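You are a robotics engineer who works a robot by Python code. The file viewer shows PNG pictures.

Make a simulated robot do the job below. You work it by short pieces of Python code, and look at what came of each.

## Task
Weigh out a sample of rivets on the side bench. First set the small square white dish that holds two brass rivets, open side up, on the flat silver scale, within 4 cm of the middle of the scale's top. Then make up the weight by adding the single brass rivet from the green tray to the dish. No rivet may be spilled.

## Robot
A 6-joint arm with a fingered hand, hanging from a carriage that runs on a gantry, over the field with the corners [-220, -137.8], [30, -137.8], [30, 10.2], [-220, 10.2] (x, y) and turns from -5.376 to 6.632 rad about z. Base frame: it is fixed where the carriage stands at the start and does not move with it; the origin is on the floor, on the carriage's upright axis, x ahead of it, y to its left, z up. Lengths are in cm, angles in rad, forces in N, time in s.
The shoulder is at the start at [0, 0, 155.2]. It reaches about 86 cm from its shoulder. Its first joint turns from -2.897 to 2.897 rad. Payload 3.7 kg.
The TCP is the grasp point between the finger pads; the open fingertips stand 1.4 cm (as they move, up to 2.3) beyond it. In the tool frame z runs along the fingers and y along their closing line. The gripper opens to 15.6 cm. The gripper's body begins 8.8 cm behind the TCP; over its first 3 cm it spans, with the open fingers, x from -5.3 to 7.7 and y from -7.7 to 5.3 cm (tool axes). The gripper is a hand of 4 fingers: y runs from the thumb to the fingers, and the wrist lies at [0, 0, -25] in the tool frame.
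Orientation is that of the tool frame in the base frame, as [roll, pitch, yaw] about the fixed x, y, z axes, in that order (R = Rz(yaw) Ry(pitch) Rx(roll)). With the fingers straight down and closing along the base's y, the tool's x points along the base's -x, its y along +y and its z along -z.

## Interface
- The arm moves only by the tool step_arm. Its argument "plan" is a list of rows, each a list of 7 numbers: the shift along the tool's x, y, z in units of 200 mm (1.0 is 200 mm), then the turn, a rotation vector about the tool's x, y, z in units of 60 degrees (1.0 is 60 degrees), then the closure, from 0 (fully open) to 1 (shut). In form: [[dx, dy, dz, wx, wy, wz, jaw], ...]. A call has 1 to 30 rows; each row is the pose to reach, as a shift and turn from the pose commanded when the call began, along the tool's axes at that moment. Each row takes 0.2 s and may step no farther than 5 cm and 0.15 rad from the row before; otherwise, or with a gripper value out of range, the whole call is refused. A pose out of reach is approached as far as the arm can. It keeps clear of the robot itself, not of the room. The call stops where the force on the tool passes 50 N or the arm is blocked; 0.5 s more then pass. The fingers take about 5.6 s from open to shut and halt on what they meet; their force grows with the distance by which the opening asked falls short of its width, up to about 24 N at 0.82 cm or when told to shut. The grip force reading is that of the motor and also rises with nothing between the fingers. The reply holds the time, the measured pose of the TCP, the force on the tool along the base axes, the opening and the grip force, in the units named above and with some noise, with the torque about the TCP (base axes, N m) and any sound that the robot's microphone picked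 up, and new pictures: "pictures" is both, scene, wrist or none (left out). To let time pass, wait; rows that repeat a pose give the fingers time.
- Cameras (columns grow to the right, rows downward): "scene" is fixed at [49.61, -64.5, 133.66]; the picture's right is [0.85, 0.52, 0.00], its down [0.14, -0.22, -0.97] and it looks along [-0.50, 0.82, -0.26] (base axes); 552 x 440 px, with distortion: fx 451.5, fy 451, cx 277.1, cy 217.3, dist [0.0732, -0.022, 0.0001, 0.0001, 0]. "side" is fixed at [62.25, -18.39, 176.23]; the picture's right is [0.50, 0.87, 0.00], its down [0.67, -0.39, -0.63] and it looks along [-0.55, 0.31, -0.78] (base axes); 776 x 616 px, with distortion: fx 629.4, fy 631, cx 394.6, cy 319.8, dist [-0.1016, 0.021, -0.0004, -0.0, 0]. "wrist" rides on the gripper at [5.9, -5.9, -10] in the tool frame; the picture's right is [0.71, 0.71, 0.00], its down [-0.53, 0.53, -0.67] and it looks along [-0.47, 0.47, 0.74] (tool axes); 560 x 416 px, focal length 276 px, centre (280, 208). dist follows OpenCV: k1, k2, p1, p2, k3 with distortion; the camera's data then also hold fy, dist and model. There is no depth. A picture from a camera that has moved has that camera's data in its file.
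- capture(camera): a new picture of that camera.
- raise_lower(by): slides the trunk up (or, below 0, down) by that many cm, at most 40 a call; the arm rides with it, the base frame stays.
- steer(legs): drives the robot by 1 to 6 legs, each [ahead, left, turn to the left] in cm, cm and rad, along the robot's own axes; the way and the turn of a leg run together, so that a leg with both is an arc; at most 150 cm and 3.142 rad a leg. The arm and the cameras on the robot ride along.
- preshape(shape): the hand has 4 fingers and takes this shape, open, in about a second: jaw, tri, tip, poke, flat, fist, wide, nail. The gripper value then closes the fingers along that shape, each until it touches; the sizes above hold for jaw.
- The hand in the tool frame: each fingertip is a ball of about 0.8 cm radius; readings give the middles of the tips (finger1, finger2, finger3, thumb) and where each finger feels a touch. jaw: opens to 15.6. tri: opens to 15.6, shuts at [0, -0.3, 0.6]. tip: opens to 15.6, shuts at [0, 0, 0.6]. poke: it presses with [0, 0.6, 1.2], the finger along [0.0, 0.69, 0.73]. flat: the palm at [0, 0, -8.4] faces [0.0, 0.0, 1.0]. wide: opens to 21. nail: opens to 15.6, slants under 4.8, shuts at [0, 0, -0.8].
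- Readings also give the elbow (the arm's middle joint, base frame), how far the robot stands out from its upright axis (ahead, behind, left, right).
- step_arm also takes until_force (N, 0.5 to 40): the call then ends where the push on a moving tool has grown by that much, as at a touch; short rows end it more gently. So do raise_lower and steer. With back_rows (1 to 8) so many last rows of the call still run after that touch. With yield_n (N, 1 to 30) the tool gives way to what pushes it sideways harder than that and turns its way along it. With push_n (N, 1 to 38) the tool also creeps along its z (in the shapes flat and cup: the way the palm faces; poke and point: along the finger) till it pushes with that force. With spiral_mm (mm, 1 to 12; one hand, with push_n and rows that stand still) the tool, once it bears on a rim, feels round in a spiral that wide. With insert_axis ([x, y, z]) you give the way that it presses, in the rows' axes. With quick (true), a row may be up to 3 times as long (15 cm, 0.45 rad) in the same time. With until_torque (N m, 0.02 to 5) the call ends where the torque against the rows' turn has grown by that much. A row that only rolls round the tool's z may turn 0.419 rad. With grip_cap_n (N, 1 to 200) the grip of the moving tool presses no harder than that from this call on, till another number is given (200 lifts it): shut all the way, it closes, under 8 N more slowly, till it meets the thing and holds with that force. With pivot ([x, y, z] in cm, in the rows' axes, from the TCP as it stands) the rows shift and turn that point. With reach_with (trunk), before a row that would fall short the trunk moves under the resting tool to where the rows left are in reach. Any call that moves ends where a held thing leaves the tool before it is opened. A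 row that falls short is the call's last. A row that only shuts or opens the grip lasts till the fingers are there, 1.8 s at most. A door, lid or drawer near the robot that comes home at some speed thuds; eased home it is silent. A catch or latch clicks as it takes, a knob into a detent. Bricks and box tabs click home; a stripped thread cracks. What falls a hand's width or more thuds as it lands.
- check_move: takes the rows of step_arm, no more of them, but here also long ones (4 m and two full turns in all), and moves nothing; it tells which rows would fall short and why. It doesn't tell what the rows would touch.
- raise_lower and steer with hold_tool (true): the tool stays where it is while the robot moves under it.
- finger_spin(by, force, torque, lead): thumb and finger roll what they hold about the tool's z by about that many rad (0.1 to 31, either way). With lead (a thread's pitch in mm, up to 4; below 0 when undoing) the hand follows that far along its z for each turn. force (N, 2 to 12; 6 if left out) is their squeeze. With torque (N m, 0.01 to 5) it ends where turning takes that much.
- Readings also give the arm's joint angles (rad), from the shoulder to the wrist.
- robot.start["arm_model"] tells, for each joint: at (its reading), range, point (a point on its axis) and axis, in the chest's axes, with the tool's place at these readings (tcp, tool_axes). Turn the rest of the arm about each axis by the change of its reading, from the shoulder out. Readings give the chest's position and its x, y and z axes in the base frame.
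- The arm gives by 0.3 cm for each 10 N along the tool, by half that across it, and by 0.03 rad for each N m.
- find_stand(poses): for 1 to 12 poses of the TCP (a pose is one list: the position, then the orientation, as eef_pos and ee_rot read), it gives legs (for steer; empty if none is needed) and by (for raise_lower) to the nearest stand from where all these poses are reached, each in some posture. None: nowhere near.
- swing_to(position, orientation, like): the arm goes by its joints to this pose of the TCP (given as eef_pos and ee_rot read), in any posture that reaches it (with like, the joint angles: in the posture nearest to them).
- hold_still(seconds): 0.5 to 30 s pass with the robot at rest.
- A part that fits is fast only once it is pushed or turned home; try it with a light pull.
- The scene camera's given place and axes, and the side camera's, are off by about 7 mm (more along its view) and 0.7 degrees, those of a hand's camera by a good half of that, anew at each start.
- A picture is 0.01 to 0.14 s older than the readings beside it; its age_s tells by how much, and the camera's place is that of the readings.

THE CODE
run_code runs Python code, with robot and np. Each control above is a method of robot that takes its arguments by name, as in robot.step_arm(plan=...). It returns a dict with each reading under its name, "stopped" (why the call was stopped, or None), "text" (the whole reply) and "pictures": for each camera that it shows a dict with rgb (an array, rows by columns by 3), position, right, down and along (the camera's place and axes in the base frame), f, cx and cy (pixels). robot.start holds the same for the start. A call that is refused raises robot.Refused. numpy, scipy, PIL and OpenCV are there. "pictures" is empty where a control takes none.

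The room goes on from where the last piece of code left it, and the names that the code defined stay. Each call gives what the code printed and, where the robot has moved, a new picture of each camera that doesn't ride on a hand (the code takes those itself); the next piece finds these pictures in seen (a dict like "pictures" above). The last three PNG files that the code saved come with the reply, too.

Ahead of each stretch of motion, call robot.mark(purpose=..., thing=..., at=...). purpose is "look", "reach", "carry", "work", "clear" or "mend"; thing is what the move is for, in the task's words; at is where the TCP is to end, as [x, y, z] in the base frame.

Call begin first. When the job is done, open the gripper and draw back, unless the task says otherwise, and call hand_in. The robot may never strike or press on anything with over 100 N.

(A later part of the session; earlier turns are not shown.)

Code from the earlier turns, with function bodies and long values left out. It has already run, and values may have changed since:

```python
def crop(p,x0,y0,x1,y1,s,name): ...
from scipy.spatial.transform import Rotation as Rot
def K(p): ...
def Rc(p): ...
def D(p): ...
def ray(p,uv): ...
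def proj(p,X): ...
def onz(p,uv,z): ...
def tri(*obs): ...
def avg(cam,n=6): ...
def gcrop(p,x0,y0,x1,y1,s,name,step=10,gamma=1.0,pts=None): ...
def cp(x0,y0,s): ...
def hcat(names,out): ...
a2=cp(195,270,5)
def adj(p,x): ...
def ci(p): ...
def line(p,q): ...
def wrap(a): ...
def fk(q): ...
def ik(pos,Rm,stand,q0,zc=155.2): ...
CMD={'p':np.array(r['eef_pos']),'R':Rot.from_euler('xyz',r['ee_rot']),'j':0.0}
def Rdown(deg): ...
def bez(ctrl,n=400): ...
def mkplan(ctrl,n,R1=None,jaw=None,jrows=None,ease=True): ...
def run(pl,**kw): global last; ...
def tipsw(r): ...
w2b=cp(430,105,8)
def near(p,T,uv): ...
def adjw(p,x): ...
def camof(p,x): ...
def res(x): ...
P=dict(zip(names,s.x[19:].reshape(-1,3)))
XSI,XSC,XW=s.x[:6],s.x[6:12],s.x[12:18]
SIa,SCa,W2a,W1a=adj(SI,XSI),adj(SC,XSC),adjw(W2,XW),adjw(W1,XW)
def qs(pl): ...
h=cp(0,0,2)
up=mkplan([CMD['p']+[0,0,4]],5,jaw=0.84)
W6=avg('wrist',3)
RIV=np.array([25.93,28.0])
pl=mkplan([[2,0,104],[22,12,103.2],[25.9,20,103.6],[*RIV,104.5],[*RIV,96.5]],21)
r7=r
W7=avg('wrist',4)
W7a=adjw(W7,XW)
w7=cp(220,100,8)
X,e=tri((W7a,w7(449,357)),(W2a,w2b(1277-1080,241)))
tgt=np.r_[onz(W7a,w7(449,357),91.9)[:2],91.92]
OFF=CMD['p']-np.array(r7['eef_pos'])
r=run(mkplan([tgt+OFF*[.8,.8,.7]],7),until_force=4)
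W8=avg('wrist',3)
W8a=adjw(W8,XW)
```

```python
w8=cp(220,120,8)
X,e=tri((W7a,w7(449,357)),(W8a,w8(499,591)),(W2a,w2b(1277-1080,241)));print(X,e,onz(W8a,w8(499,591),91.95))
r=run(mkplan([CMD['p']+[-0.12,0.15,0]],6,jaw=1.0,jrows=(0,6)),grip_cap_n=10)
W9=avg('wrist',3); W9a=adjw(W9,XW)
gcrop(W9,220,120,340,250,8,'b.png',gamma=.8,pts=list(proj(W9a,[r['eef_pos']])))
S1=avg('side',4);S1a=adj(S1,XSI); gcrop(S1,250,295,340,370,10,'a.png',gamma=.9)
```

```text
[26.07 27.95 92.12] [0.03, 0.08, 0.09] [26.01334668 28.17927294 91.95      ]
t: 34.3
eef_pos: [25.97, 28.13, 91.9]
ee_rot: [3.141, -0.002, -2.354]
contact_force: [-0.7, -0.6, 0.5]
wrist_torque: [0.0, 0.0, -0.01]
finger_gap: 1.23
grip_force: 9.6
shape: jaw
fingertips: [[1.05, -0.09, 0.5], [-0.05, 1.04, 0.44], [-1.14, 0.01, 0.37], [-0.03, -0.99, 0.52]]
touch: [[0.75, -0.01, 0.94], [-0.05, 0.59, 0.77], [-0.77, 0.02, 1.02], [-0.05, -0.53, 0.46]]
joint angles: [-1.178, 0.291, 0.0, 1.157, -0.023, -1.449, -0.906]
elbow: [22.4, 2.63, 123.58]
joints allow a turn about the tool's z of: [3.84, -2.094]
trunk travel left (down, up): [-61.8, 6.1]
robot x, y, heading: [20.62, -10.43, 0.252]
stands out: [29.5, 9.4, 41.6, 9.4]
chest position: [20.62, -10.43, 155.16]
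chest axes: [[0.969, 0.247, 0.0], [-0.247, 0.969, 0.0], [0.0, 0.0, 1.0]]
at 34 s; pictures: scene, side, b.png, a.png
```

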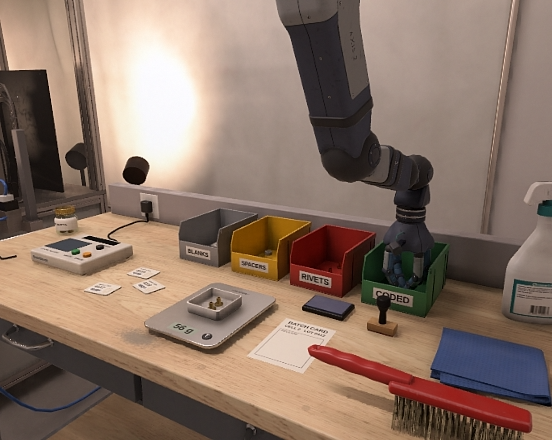

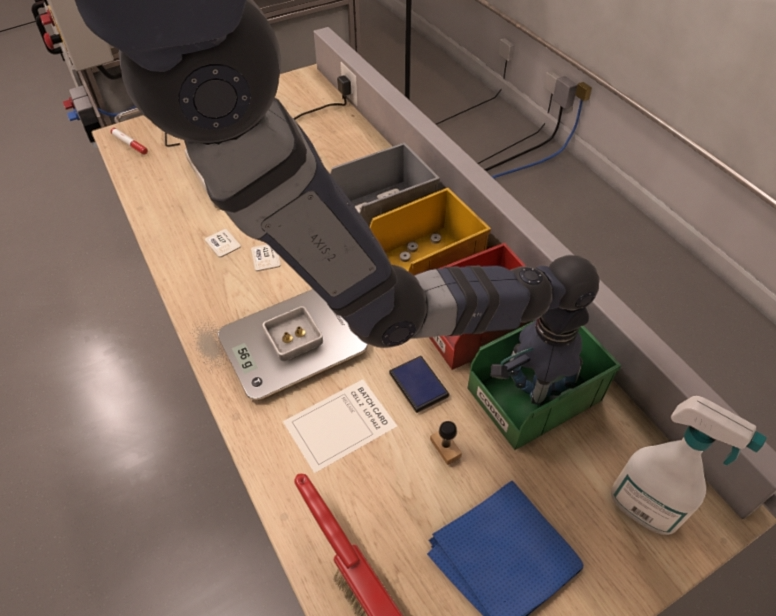

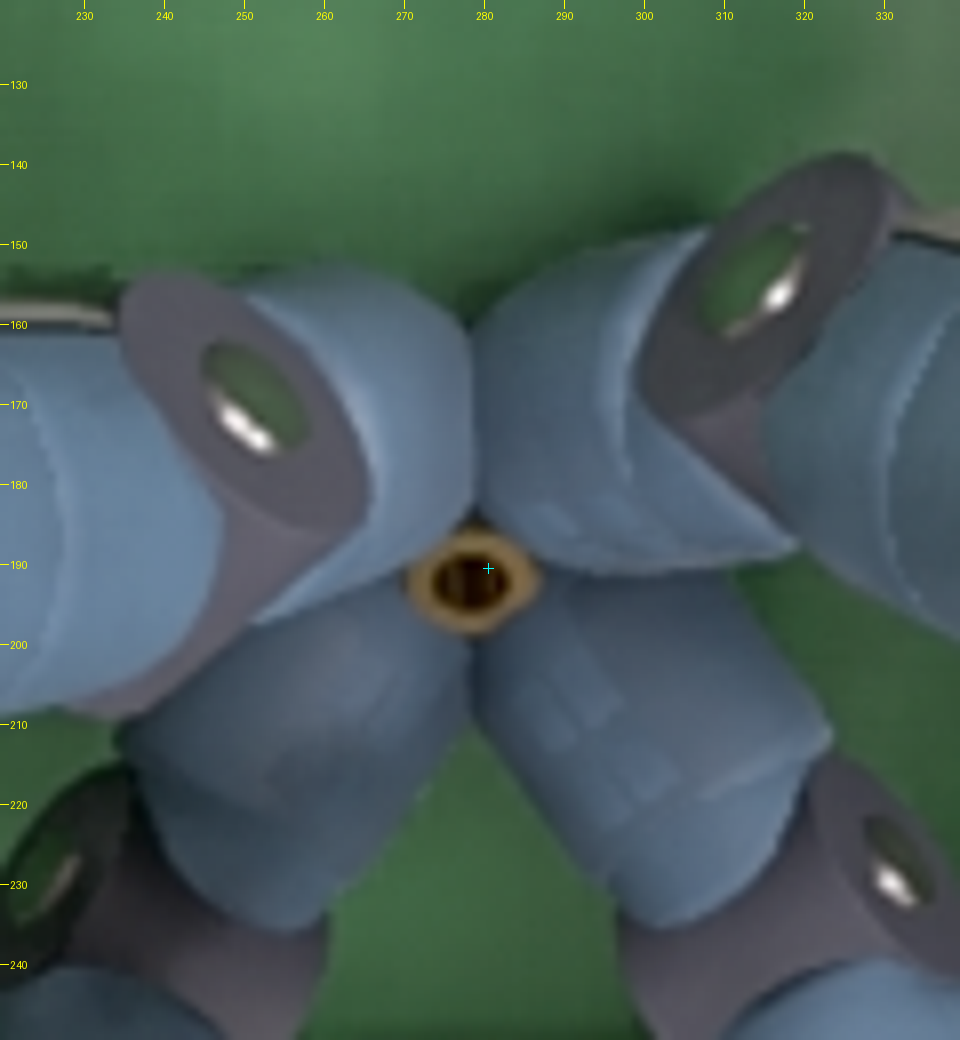

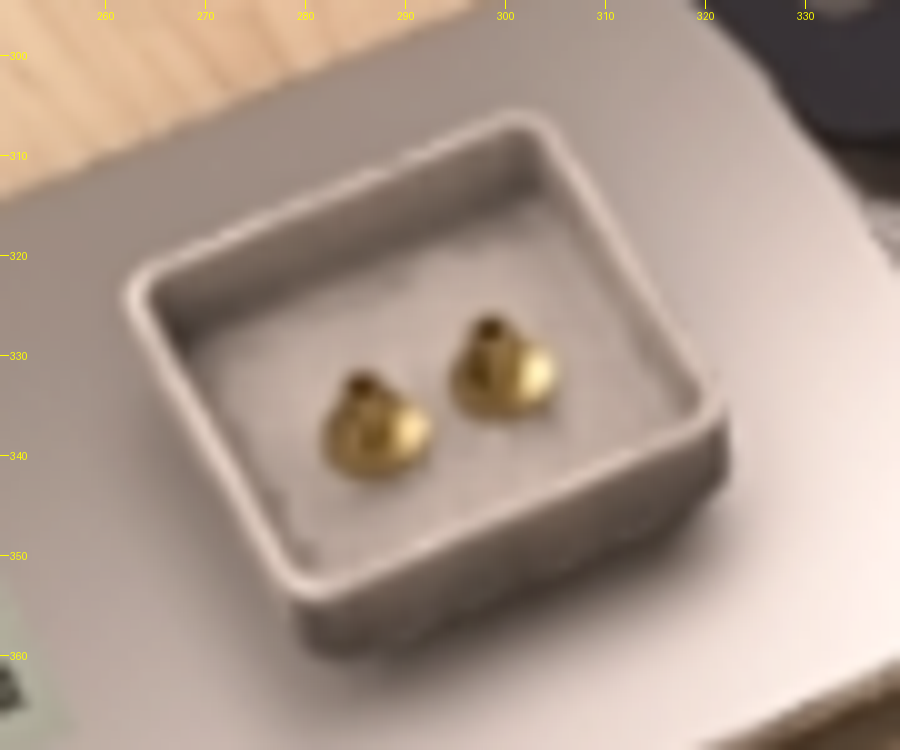

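```python
s1=cp(250,295,10);W6a=adjw(W6,XW)
ra=tri((S1a,s1(362,386)),(W6a,h(548,373)));rb=tri((S1a,s1(490,329)),(W6a,h(551,426)));print(ra,rb)
print(onz(W6a,h(548,373),93.95),onz(W6a,h(551,426),93.95),onz(W6a,h(555,305),94.2),onz(W6a,h(555,482),94.2))
E=[line((170,262),(490,125)),line((555,140),(700,370)),line((690,427),(340,585)),line((280,565),(145,325))]
cs=np.array([onz(S1a,s1(*(np.cross(E[i],E[(i+1)%4])[:2]/np.cross(E[i],E[(i+1)%4])[2])),94.2) for i in range(4)]);print(cs.round(2),cs.mean(0))
RA,RB=onz(W6a,h(548,373),93.95),onz(W6a,h(551,426),93.95)
DC=(RA+RB)/2+(cs.mean(0)-(onz(S1a,s1(362,386),93.95)+onz(S1a,s1(490,329),93.95))/2);print('dish',DC)
def clear(x,y,hh,yaw):
    zt=93.9+hh;m=9
    for op in (0,0.4):
        t=np.linspace(0,1,12);rho=1.05+op+1.75*t;z=zt-0.55+1.4*t
        for k in range(4):
            an=np.radians(yaw)+k*np.pi/2;px=x+rho*np.cos(an);py=y+rho*np.sin(an)
            dw=3.75-np.maximum(abs(px-DC[0]),abs(py-DC[1]))
            m=min(m,(np.hypot(np.maximum(dw,0),np.maximum(z-94.2,0))-.85).min())
            for Q in(RA,RB): m=min(m,(np.hypot(np.maximum(np.hypot(px-Q[0],py-Q[1])-.4,0),np.maximum(z-93.95,0))-.85).min())
    for Q in(RA,RB): m=min(m,np.hypot(x-Q[0],y-Q[1])-1.95)
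    return min(m,2.75-max(abs(x-DC[0]),abs(y-DC[1])))
for hh in (.6,.9,1.1,1.3):
    for yaw in (45,22,0):
        b=max((clear(DC[0]+dx,DC[1]+dy,hh,yaw),dx,dy) for dx in np.r_[-2.6:-1:.15,1.1:2.7:.15] for dy in np.arange(-2.4,2.5,.3))
        print(hh,yaw,np.round(b,2))
```

```text
(array([-2.83, -2.78, 93.91]), [0.12, 0.12]) (array([-2.91, -0.39, 93.83]), [0.13, 0.13])
[-2.77085569 -2.94062457 93.95      ] [-2.83981275 -0.63846675 93.95      ] [-3.01023199 -5.54741319 94.2       ] [-2.95978844  1.99301351 94.2       ]
[[-6.85  2.32 94.2 ]
 [ 0.81  2.32 94.2 ]
 [ 0.89 -5.41 94.2 ]
 [-6.81 -5.42 94.2 ]] [-2.98912118 -1.54504424 94.2       ]
dish [-2.86972206 -1.82925055 94.2       ]
0.6 45 [-0.25 -1.7   1.5 ]
0.6 22 [-0.38 -1.25 -0.3 ]
0.6 0 [-0.32 -1.1  -0.  ]
0.9 45 [-0.14 -1.7  -0.9 ]
0.9 22 [-0.25 -1.4  -0.3 ]
0.9 0 [-0.2  -1.25 -0.  ]
1.1 45 [-0.03 -1.85 -0.6 ]
1.1 22 [-0.11 -1.55 -0.3 ]
1.1 0 [-0.09 -1.4  -0.  ]
1.3 45 [ 0.06 -1.85 -0.6 ]
1.3 22 [-0.05 -1.7  -0.3 ]
1.3 0 [-0.02 -1.55 -0.  ]
at 34 s; pictures: none, as the robot has not moved
```

```python
DROP=np.array([-1.1,-1.9,95.2])
robot.mark(purpose='carry',thing='single brass rivet',at=DROP.tolist())
r=run(mkplan([CMD['p']+[0,0,3],CMD['p']+[0,-0.5,5]],6))
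W10=avg('wrist',2); gcrop(W10,180,90,380,290,4,'b.png',step=50,gamma=.8)
S=avg('scene',3); gcrop(adj(S,XSC),360,215,460,315,7,'c.png',gamma=.7)
```

```text
t: 35.9
eef_pos: [25.93, 27.63, 96.86]
ee_rot: [3.139, 0.0, -2.353]
contact_force: [-0.4, 0.2, -1.0]
wrist_torque: [0.01, -0.01, -0.01]
finger_gap: 1.23
grip_force: 9.6
shape: jaw
fingertips: [[1.06, -0.13, 0.38], [-0.05, 1.04, 0.44], [-1.14, 0.01, 0.37], [-0.03, -0.99, 0.52]]
touch: [[0.69, 0.0, 0.99], [0.04, 0.62, 0.69], [-0.84, -0.02, 1.03], [-0.11, -0.46, 0.48]]
joint angles: [-1.187, 0.248, 0.0, 1.41, 0.033, -1.656, -0.955]
elbow: [22.33, 1.29, 123.35]
joints allow a turn about the tool's z of: [4.014, -2.094]
trunk travel left (down, up): [-61.8, 6.1]
robot x, y, heading: [20.62, -10.43, 0.252]
stands out: [29.5, 9.4, 41.1, 9.4]
chest position: [20.62, -10.43, 155.16]
chest axes: [[0.969, 0.247, 0.0], [-0.247, 0.969, 0.0], [0.0, 0.0, 1.0]]
at 36 s; pictures: scene, side, b.png, c.png
```

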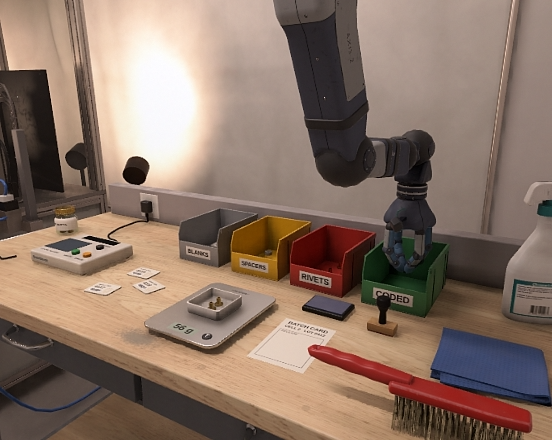

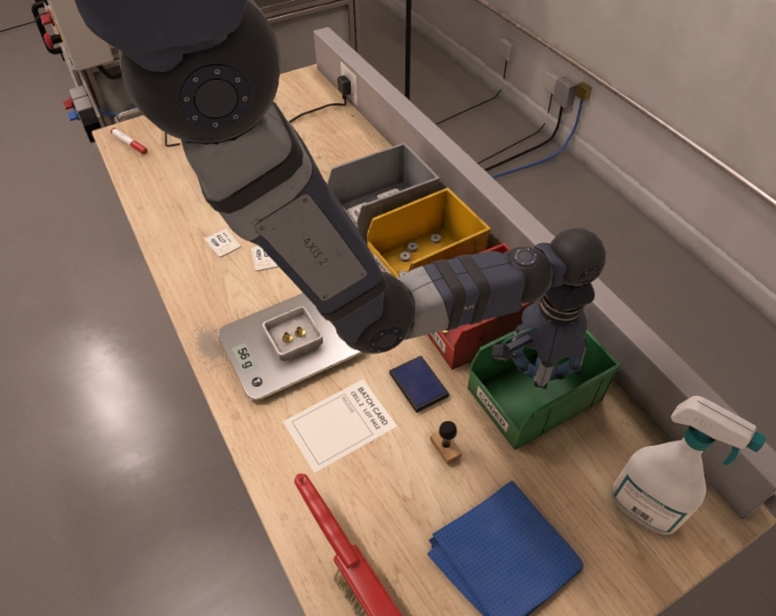

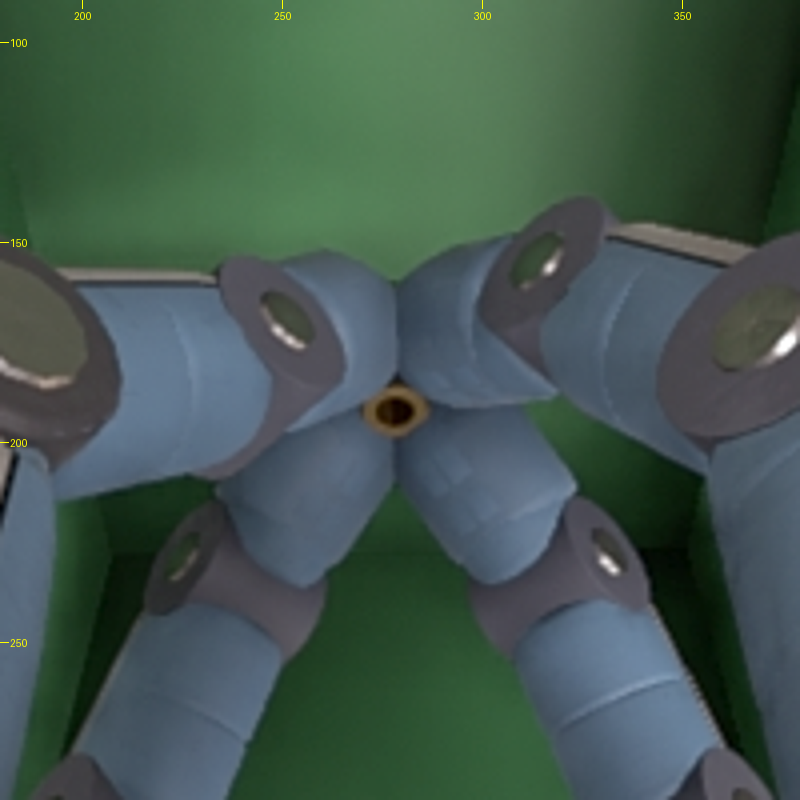

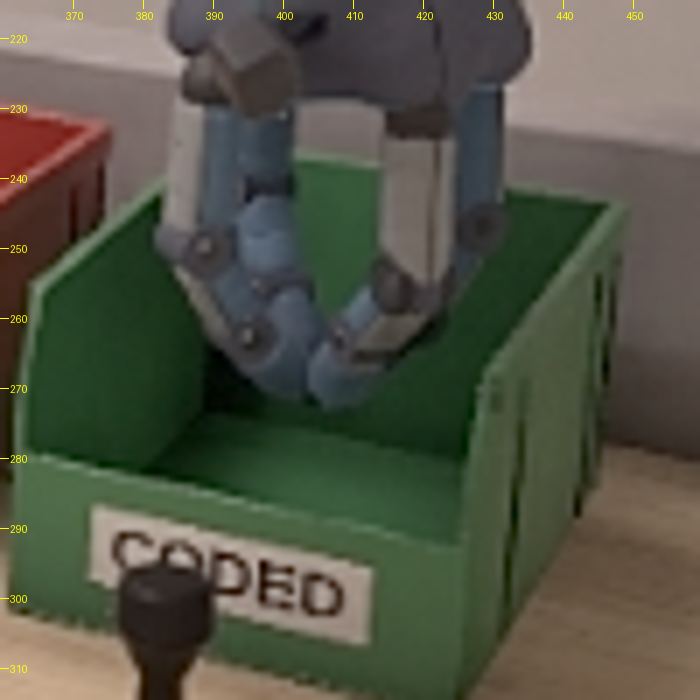

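```python
pl=mkplan([[26,25,104.5],[25.5,16,103.6],[19,11,103],[-1.1,-1.9,103],[-1.0,-2.0,97.3]],20)
ck=robot.check_move(plan=pl['rows'])['text'];print(ck,pl['way'].round(1))
if ck.startswith('every row'):
    robot.mark(purpose='carry',thing='single brass rivet',at=DROP.tolist())
    r=run(pl)
    W11=avg('wrist',3);W11a=adjw(W11,XW)
    rim=[DC+[sx*3.87,sy*3.87,0] for sx in(-1,0,1) for sy in(-1,0,1) if sx or sy]
    gcrop(W11,170,70,420,290,4,'b.png',step=50,gamma=.9,pts=proj(W11a,rim+[RA,RB]))
    S=avg('scene',3); gcrop(adj(S,XSC),160,245,270,335,8,'c.png',gamma=.8)
```

```text
every row is in reach
fingertips at the last pose, as now bent (base frame): [[-1.7, -2.6, 96.9], [-1.7, -1.1, 96.9], [-0.3, -1.1, 96.9], [-0.4, -2.6, 96.8]] [[ 26.1  27.5  97.2]
 [ 26.1  27.1  98. ]
 [ 26.   26.3  99.3]
 [ 25.8  24.9 100.7]
 [ 25.3  22.9 101.8]
 [ 24.3  20.5 102.6]
 [ 22.9  17.9 103. ]
 [ 20.9  15.3 103.1]
 [ 18.6  12.9 103.1]
 [ 16.1  10.6 102.9]
 [ 13.5   8.4 102.7]
 [ 10.9   6.3 102.4]
 [  8.3   4.4 102. ]
 [  5.9   2.7 101.5]
 [  3.7   1.2 100.9]
 [  1.8  -0.1 100.2]
 [  0.3  -1.1  99.4]
 [ -0.6  -1.7  98.5]
 [ -1.   -2.   97.6]
 [ -1.   -2.   97.3]]
t: 40.1
eef_pos: [-1.15, -1.79, 97.31]
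ee_rot: [3.14, 0.0, -2.357]
contact_force: [0.5, -0.2, -0.2]
wrist_torque: [-0.04, -0.01, 0.01]
finger_gap: 1.21
grip_force: 10.6
shape: jaw
fingertips: [[0.96, -0.02, 0.52], [-0.05, 1.04, 0.44], [-1.17, 0.11, 0.36], [-0.03, -0.99, 0.52]]
touch: [[0.67, 0.03, 0.97], [0.01, 0.51, 0.51], [-0.79, 0.01, 1.07], [-0.05, -0.38, 0.5]]
joint angles: [-2.517, -0.202, 0.0, 1.948, -0.003, -1.744, 0.414]
elbow: [23.61, -11.67, 121.03]
joints allow a turn about the tool's z of: [2.618, -3.316]
trunk travel left (down, up): [-61.8, 6.1]
robot x, y, heading: [20.62, -10.43, 0.252]
stands out: [29.5, 24.4, 19.1, 9.4]
chest position: [20.62, -10.43, 155.16]
chest axes: [[0.969, 0.247, 0.0], [-0.247, 0.969, 0.0], [0.0, 0.0, 1.0]]
at 40 s; pictures: scene, side, b.png, c.png
```

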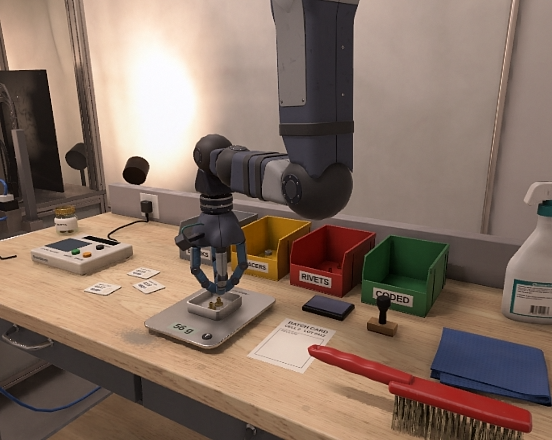

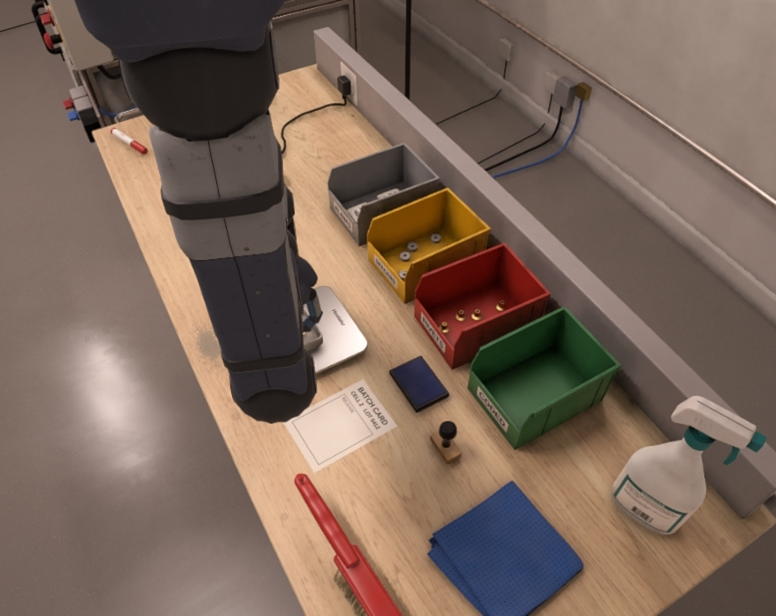

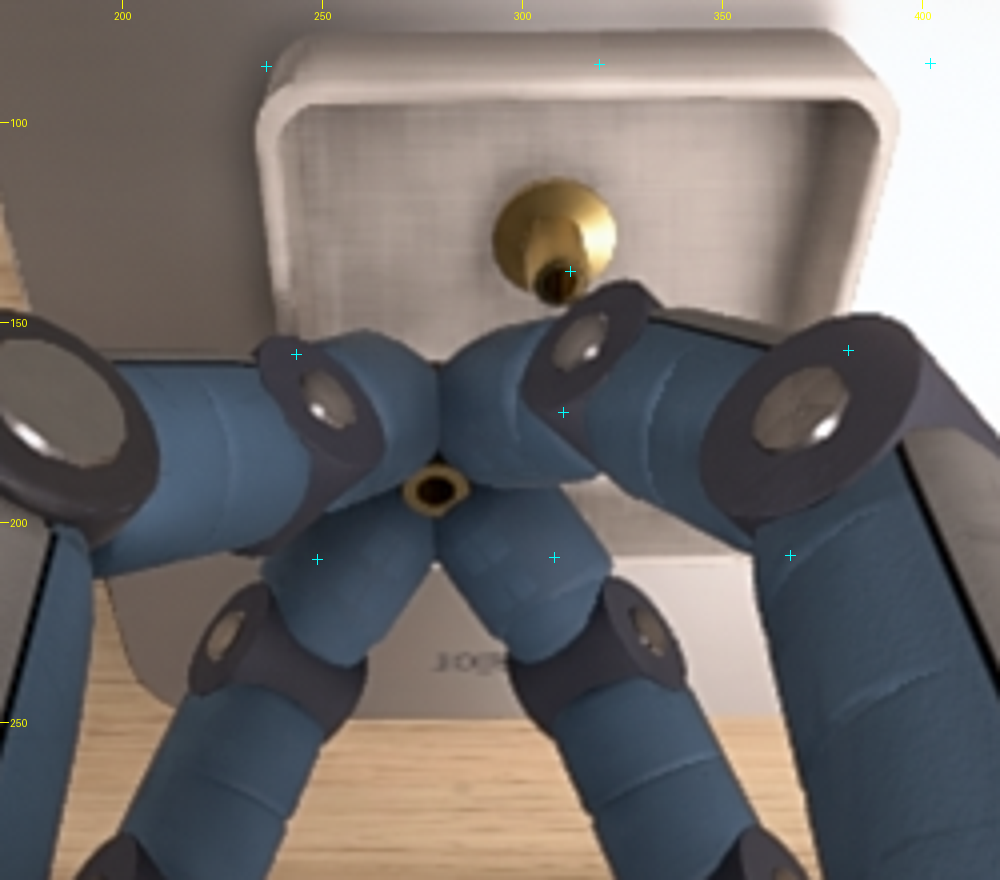

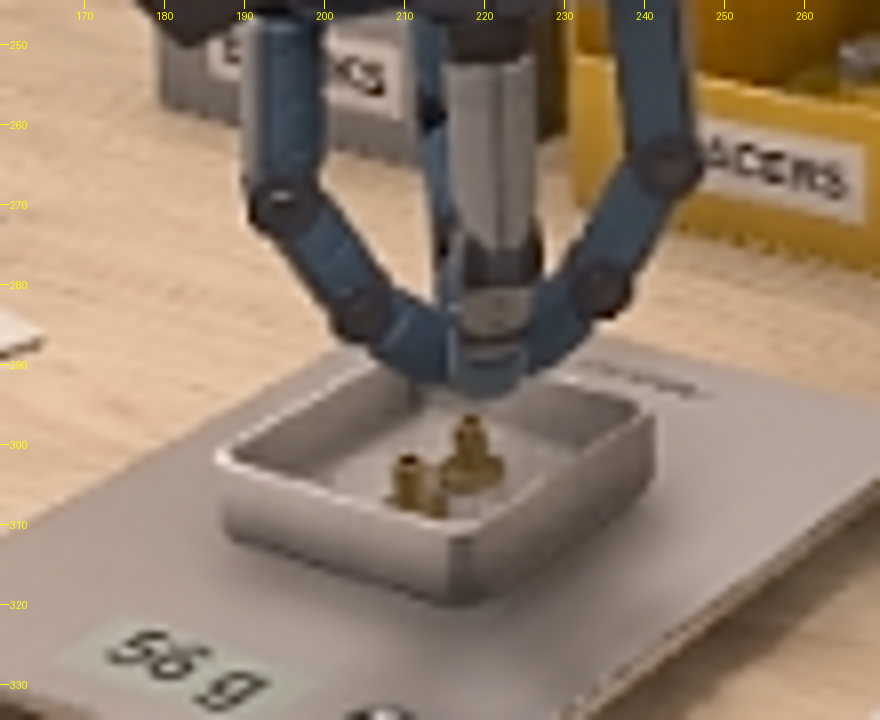

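```python
robot.mark(purpose='carry',thing='single brass rivet',at=[-0.92,-1.65,95.2])
r=run(mkplan([CMD['p']+[0.23,0.14,-2.1]],5),until_force=3)
W12=avg('wrist',2); gcrop(W12,0,0,560,416,2,'a.png',step=50,gamma=.9)
if not r['stopped']:
    robot.mark(purpose='clear',thing='single brass rivet',at=[-0.92,-1.65,95.2])
    r=run(mkplan([CMD['p']],1,jaw=0.9))
    W13=avg('wrist',2); gcrop(W13,0,0,560,416,2,'b.png',step=50,gamma=.9)
S=avg('scene',3); gcrop(adj(S,XSC),160,245,270,340,8,'c.png',gamma=.8)
```

```text
t: 41.5
eef_pos: [-0.97, -1.73, 95.12]
ee_rot: [3.14, -0.002, -2.357]
contact_force: [-0.3, -1.0, 0.6]
wrist_torque: [0.01, 0.01, 0.03]
finger_gap: 1.2
grip_force: 10.4
shape: jaw
fingertips: [[0.96, -0.02, 0.52], [-0.05, 1.04, 0.44], [-1.17, 0.11, 0.36], [-0.03, -0.99, 0.52]]
touch: [[0.74, 0.0, 0.98], [-0.02, 0.5, 0.7], [-0.81, -0.04, 1.06], [-0.11, -0.39, 0.53]]
joint angles: [-2.506, -0.209, 0.0, 1.874, 0.003, -1.663, 0.396]
elbow: [23.83, -11.92, 121.38]
joints allow a turn about the tool's z of: [2.618, -3.491]
trunk travel left (down, up): [-61.8, 6.1]
robot x, y, heading: [20.62, -10.43, 0.252]
stands out: [29.5, 24.0, 19.2, 9.4]
chest position: [20.62, -10.43, 155.16]
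chest axes: [[0.969, 0.247, 0.0], [-0.247, 0.969, 0.0], [0.0, 0.0, 1.0]]
t: 42.2
eef_pos: [-0.97, -1.74, 95.13]
ee_rot: [3.14, -0.002, -2.357]
contact_force: [0.1, 0.9, -0.6]
mean force: [-0.22, 0.18, -0.15]
wrist_torque: [-0.01, -0.02, 0.01]
finger_gap: 1.46
grip_force: 0.1
shape: jaw
fingertips: [[1.17, -0.05, 0.52], [-0.1, 1.25, 0.42], [-1.23, 0.13, 0.45], [-0.01, -1.16, 0.45]]
touch: [-, -, -, [-0.02, -0.54, 0.52]]
joint angles: [-2.506, -0.209, 0.0, 1.874, 0.002, -1.663, 0.398]
elbow: [23.83, -11.92, 121.38]
joints allow a turn about the tool's z of: [2.618, -3.491]
trunk travel left (down, up): [-61.8, 6.1]
robot x, y, heading: [20.62, -10.43, 0.252]
stands out: [29.5, 24.1, 19.3, 9.4]
chest position: [20.62, -10.43, 155.16]
chest axes: [[0.969, 0.247, 0.0], [-0.247, 0.969, 0.0], [0.0, 0.0, 1.0]]
at 42 s; pictures: scene, side, a.png, b.png, c.png
```

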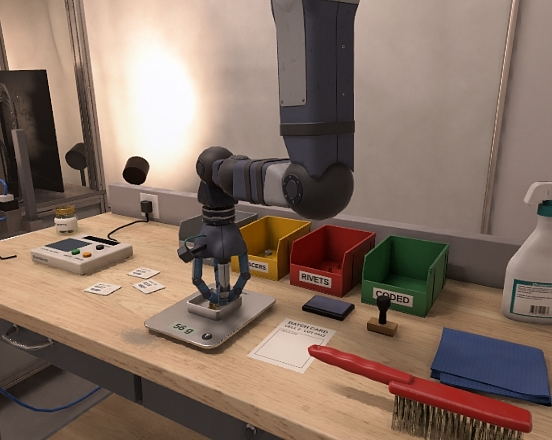

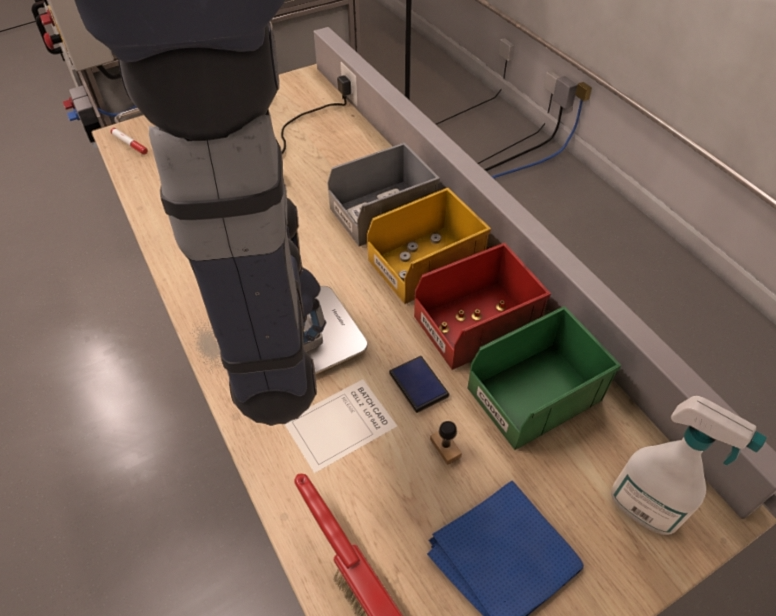

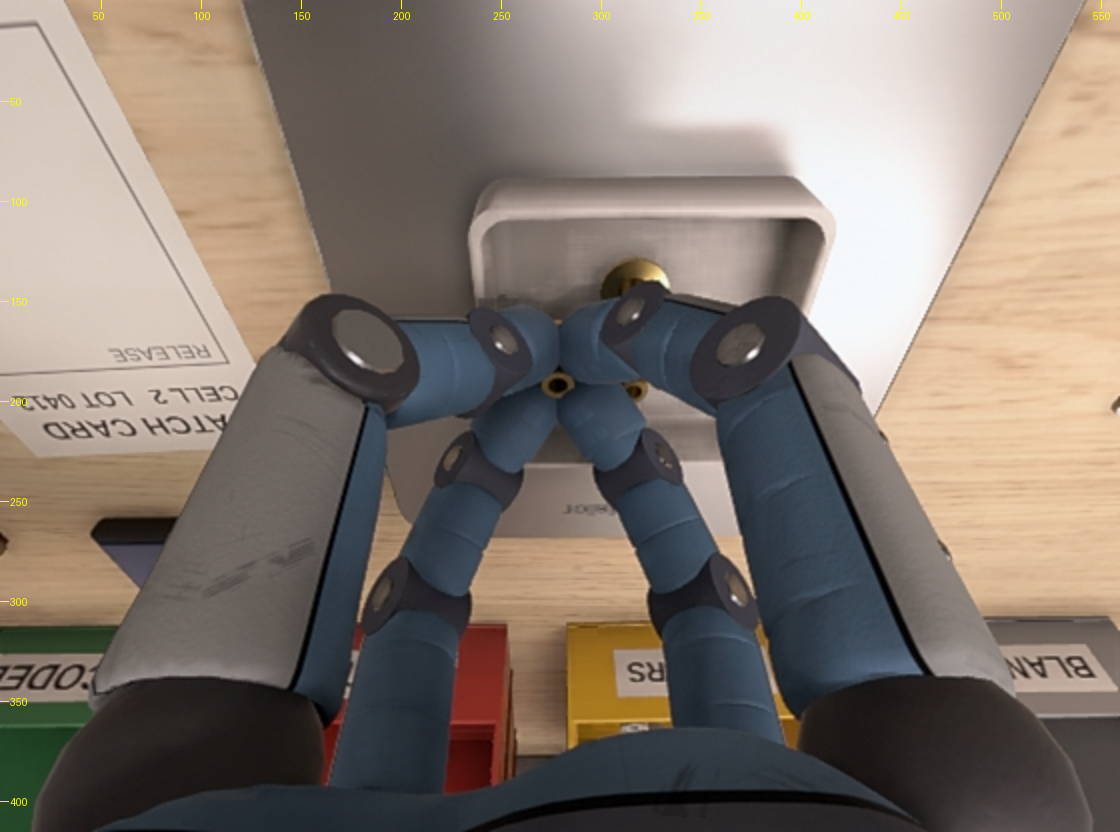

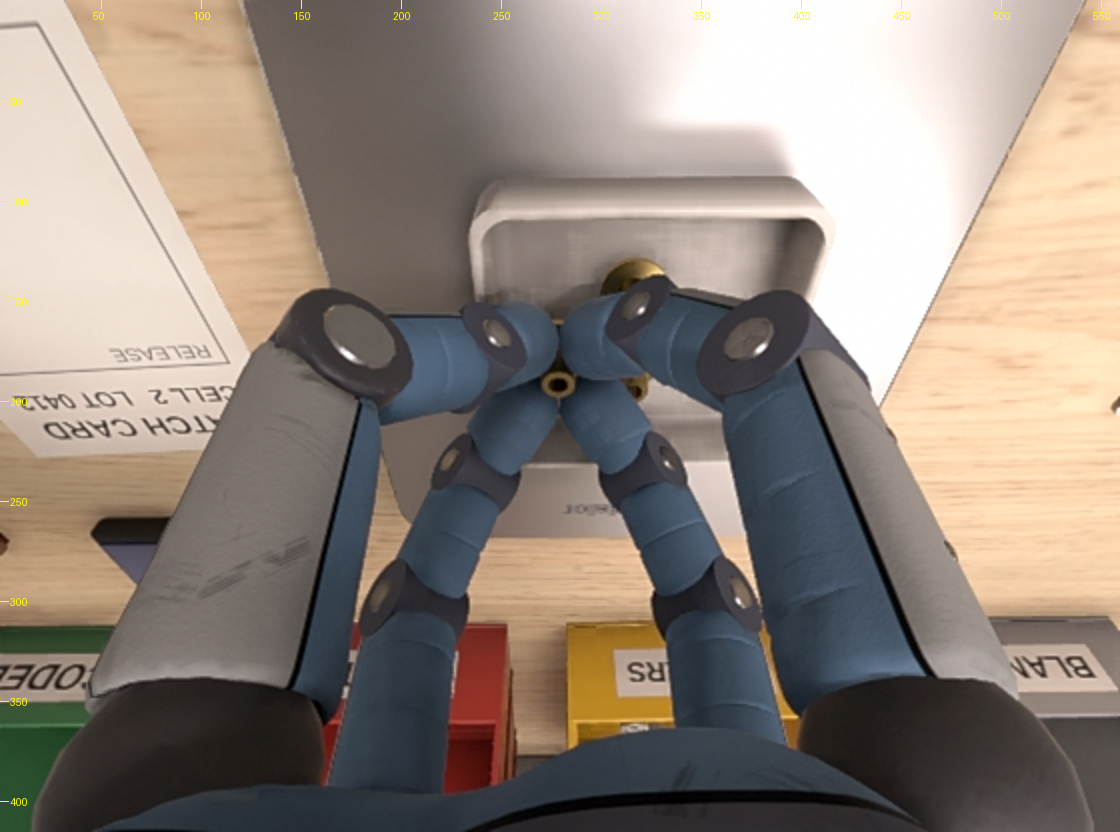

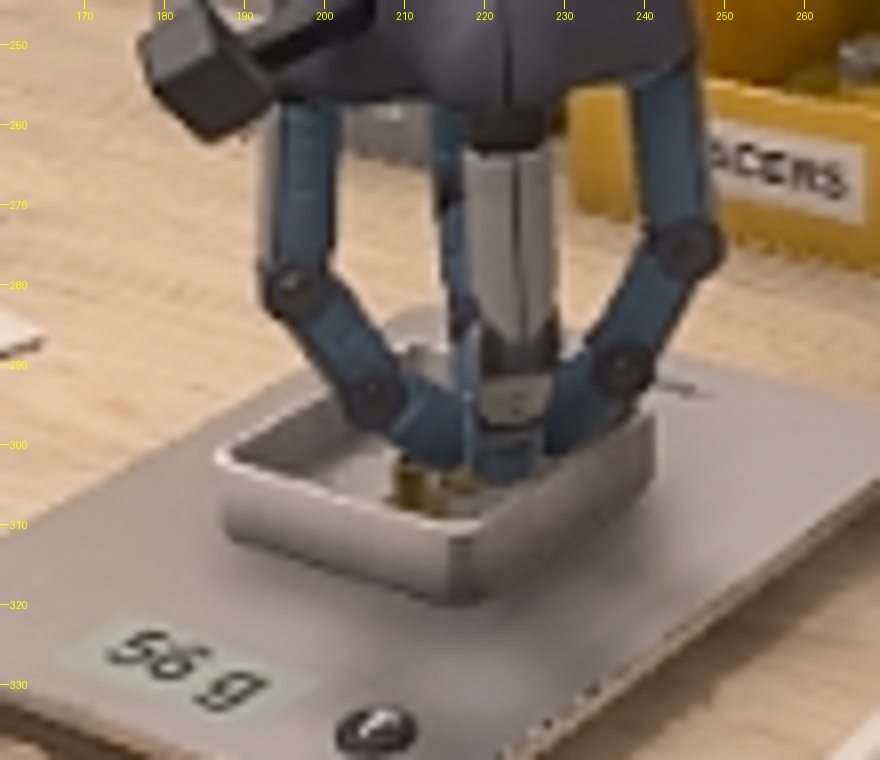

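```python
r=run(mkplan([CMD['p']],1,jaw=0.865))
W13=avg('wrist',2); gcrop(W13,170,70,440,290,4,'b.png',step=50,gamma=.9)
S=avg('scene',3); gcrop(adj(S,XSC),160,245,270,340,8,'c.png',gamma=.8)
```

```text
t: 43.2
eef_pos: [-0.99, -1.73, 95.14]
ee_rot: [3.138, -0.002, -2.357]
contact_force: [-0.8, -0.6, 1.2]
mean force: [-0.14, 0.12, -0.01]
wrist_torque: [0.03, 0.02, 0.0]
finger_gap: 2.19
grip_force: 0.2
shape: jaw
fingertips: [[1.74, -0.01, 0.5], [0.0, 1.65, 0.58], [-1.82, 0.08, 0.51], [0.0, -1.67, 0.57]]
touch: [-, -, -, [-0.56, -2.14, 1.16]]
joint angles: [-2.506, -0.209, 0.0, 1.876, 0.002, -1.663, 0.398]
elbow: [23.83, -11.92, 121.38]
joints allow a turn about the tool's z of: [2.618, -3.491]
trunk travel left (down, up): [-61.8, 6.1]
robot x, y, heading: [20.62, -10.43, 0.252]
stands out: [29.5, 24.5, 19.6, 9.4]
chest position: [20.61, -10.43, 155.17]
chest axes: [[0.969, 0.247, 0.0], [-0.247, 0.969, 0.0], [0.0, 0.0, 1.0]]
at 43 s; pictures: scene, side, b.png, c.png
```

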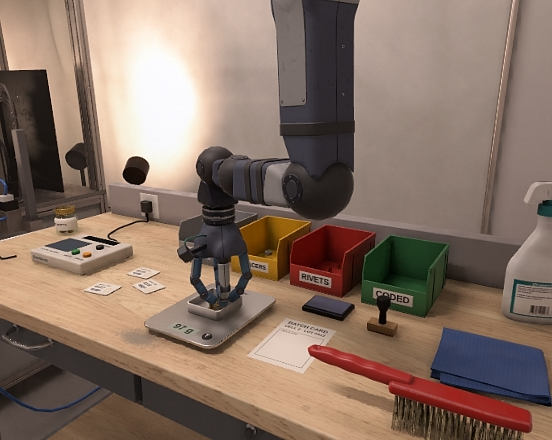

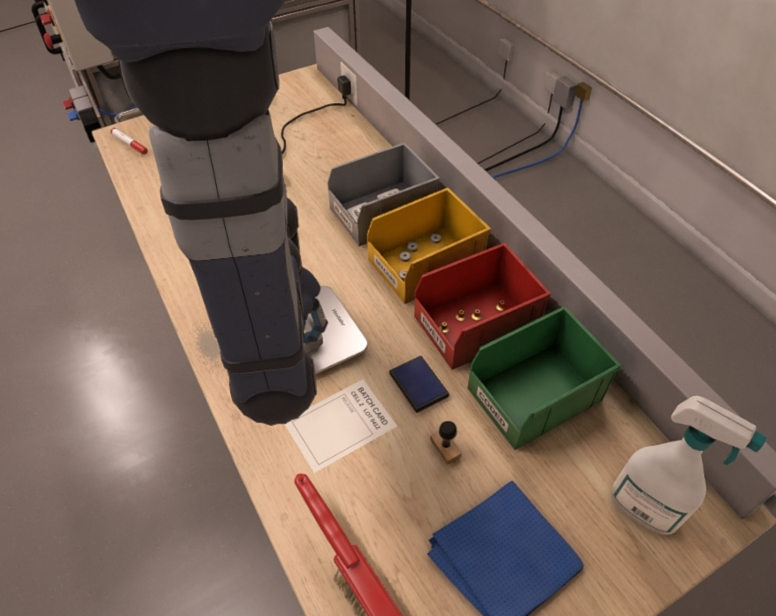

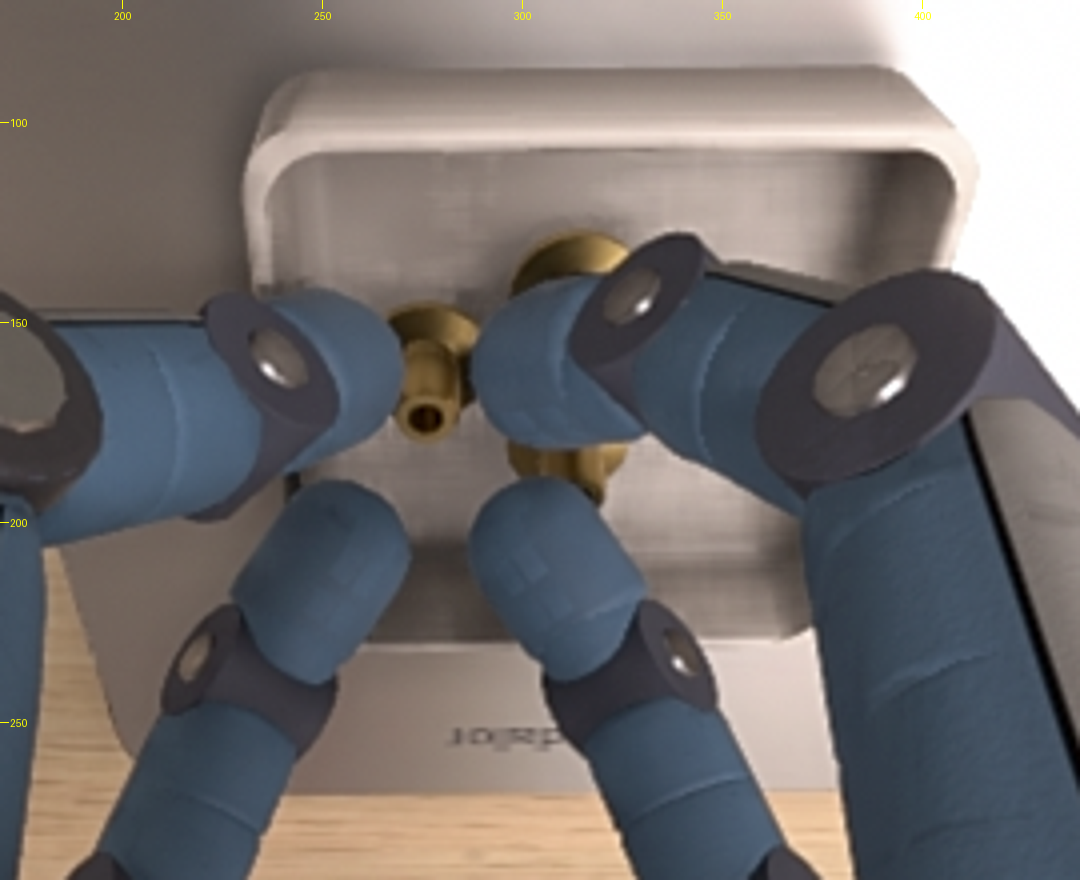

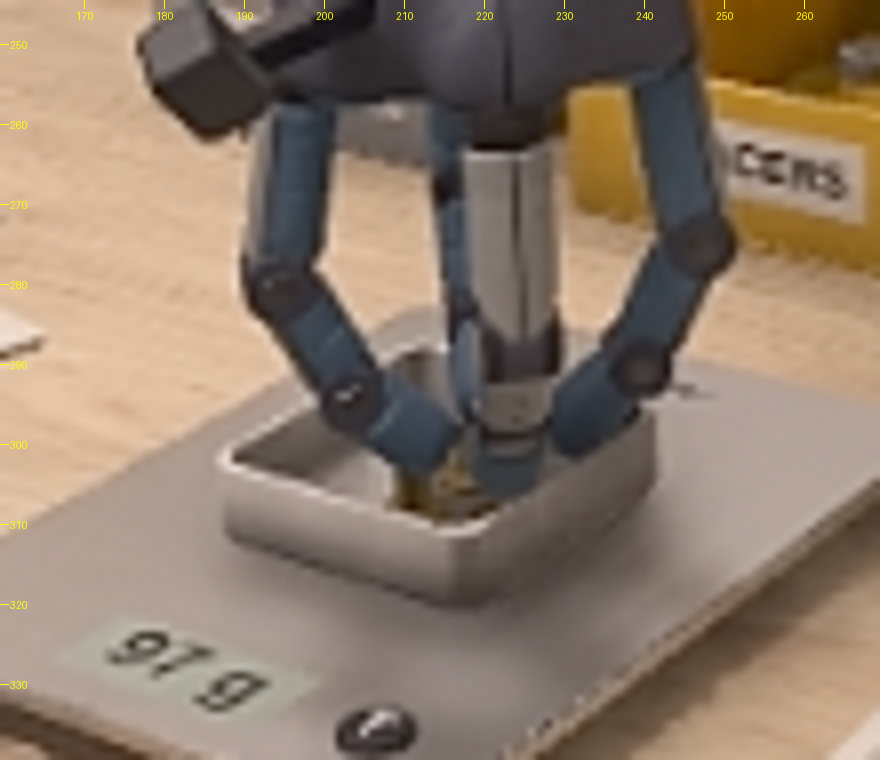

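```python
end=np.array([-7.0,-2.0,110.0]); u=end[:2]-[20.62,-10.43];u/=np.linalg.norm(u)
R1=Rot.from_rotvec(np.radians(18)*np.array([u[1],-u[0],0]))*CMD['R']; print(R1.apply([0,0,1]))
pl=mkplan([CMD['p']+[0,0,7],end],24,R1,jaw=0.0,jrows=(3,24))
ck=robot.check_move(plan=pl['rows'])['text'];print(ck,pl['way'].round(1)[:8])
if ck.startswith('every row'):
    robot.mark(purpose='clear',thing='small square white dish',at=end.tolist())
    r=run(pl)
    W14=avg('wrist',3); gcrop(W14,0,0,560,416,2,'a.png',step=50,gamma=.9)
    S=avg('scene',4); gcrop(adj(S,XSC),135,260,290,360,7,'c.png',gamma=.8)
```

```text
[-0.29555712  0.09020806 -0.95105652]
every row is in reach
fingertips at the last pose, as now bent (base frame): [[-8.4, -3.0, 109.8], [-8.4, -0.6, 110.0], [-6.1, -0.5, 109.3], [-6.1, -3.0, 109.0]] [[-0.8 -1.9 95.3]
 [-0.8 -1.9 95.5]
 [-0.8 -1.9 95.9]
 [-0.8 -1.9 96.4]
 [-0.9 -1.9 97. ]
 [-1.  -1.9 97.7]
 [-1.1 -1.9 98.5]
 [-1.3 -1.9 99.4]]
t: 48.5
eef_pos: [-7.09, -1.84, 109.9]
ee_rot: [2.866, -0.148, -2.34]
contact_force: [-0.3, 0.2, 0.6]
wrist_torque: [-0.04, -0.02, 0.04]
finger_gap: 11.2
grip_force: 0.1
shape: jaw
fingertips: [[6.54, -0.01, 0.69], [-0.04, 6.45, 0.74], [-6.53, -0.06, 0.67], [0.05, -6.71, 0.73]]
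joint angles: [-2.594, -0.168, 0.0, 2.365, 0.01, -1.883, 0.48]
elbow: [22.83, -11.09, 121.3]
joints allow a turn about the tool's z of: [2.443, -3.491]
trunk travel left (down, up): [-61.8, 6.1]
robot x, y, heading: [20.62, -10.43, 0.252]
stands out: [29.5, 32.0, 22.4, 9.4]
chest position: [20.61, -10.43, 155.16]
chest axes: [[0.969, 0.247, -0.0001], [-0.247, 0.969, 0.0], [0.0001, 0.0, 1.0]]
at 49 s; pictures: scene, side, a.png, c.png
```

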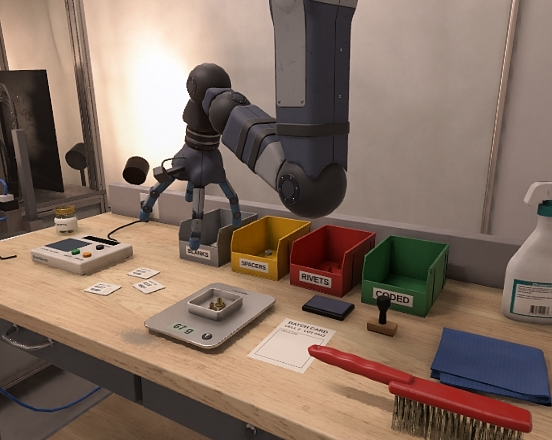

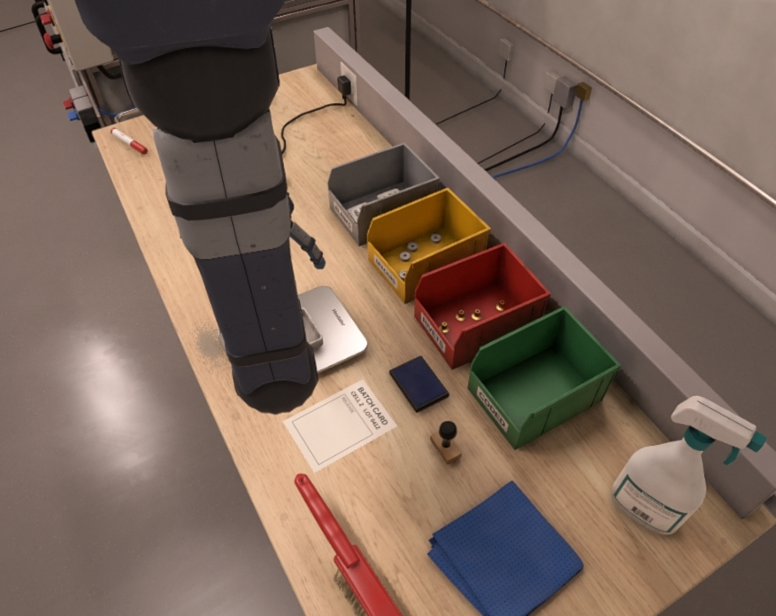

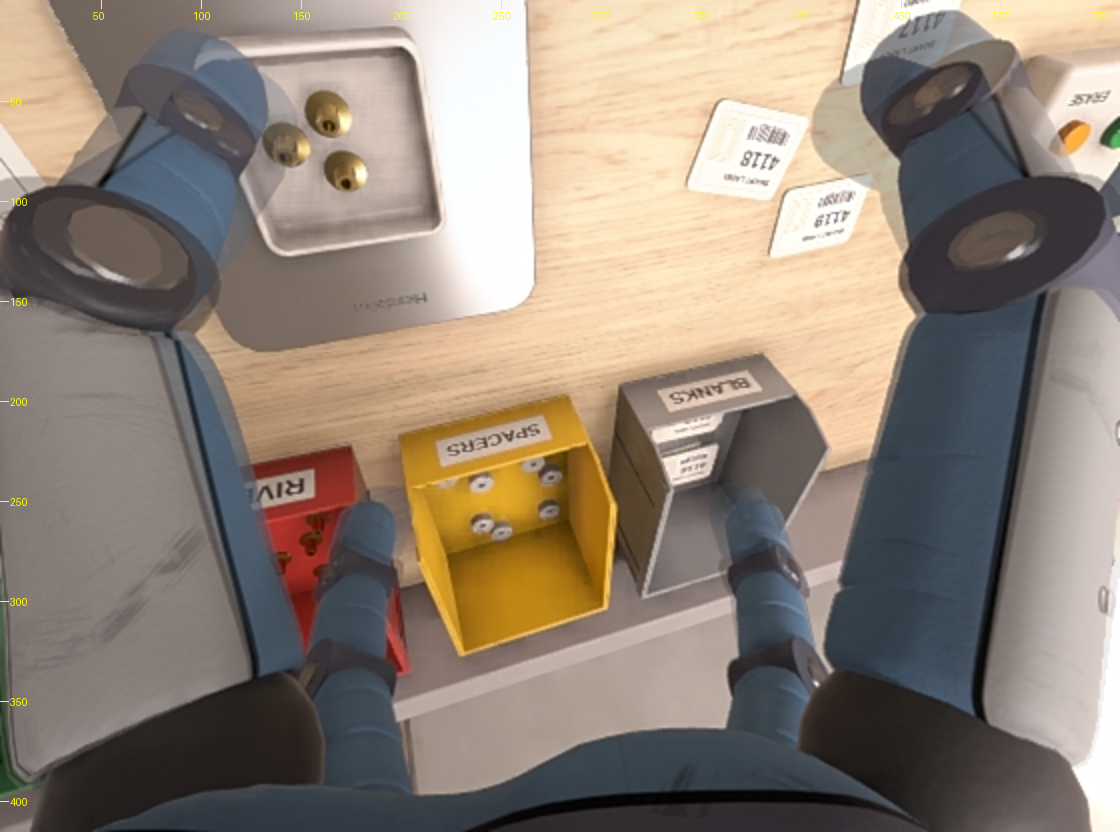

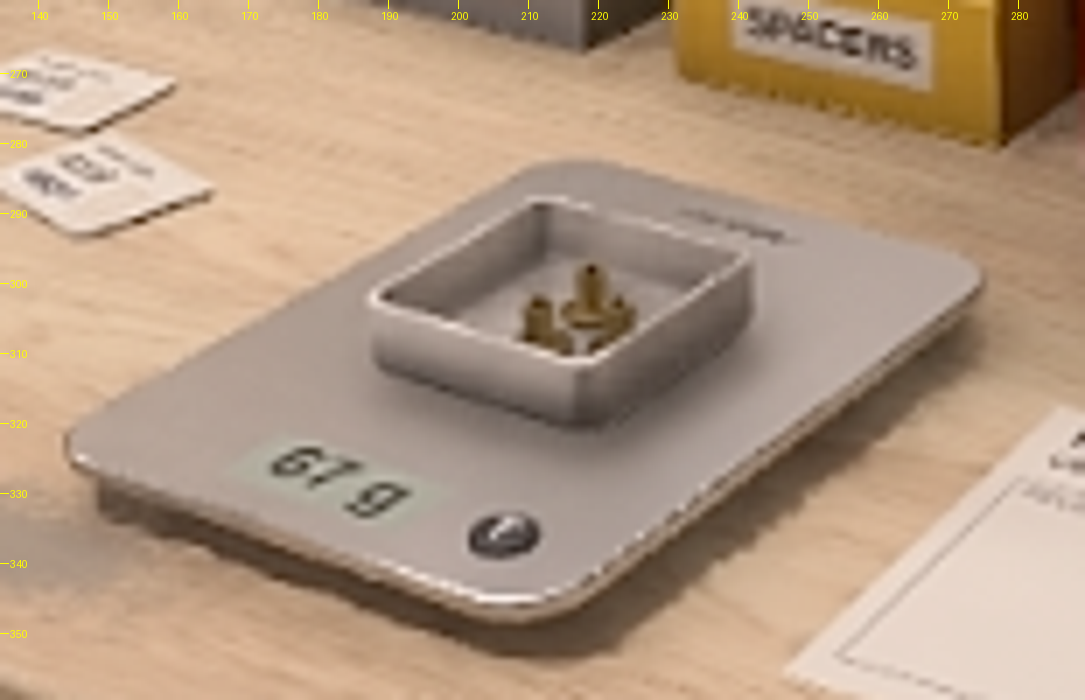

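```python
W14a=adjw(W14,XW)
dc=np.mean([onz(W14a,h(*uv),94.2) for uv in [(410,42),(280,251)]],0)
E=[line((150,283),(610,88)),line((690,103),(855,345)),line((830,403),(340,630)),line((255,610),(122,345))]
sc=np.mean([onz(SIa,a2(*(np.cross(E[i],E[(i+1)%4])[:2]/np.cross(E[i],E[(i+1)%4])[2])),91.9) for i in range(4)],0)
print(dc.round(2),sc.round(2),np.linalg.norm((dc-sc)[:2]).round(2))
```

```text
[-2.64 -1.78 94.2 ] [-3.11 -1.86 91.9 ] 0.48
at 49 s; pictures: none, as the robot has not moved
```

Request:
hand_in()

```text
Handed in.
```

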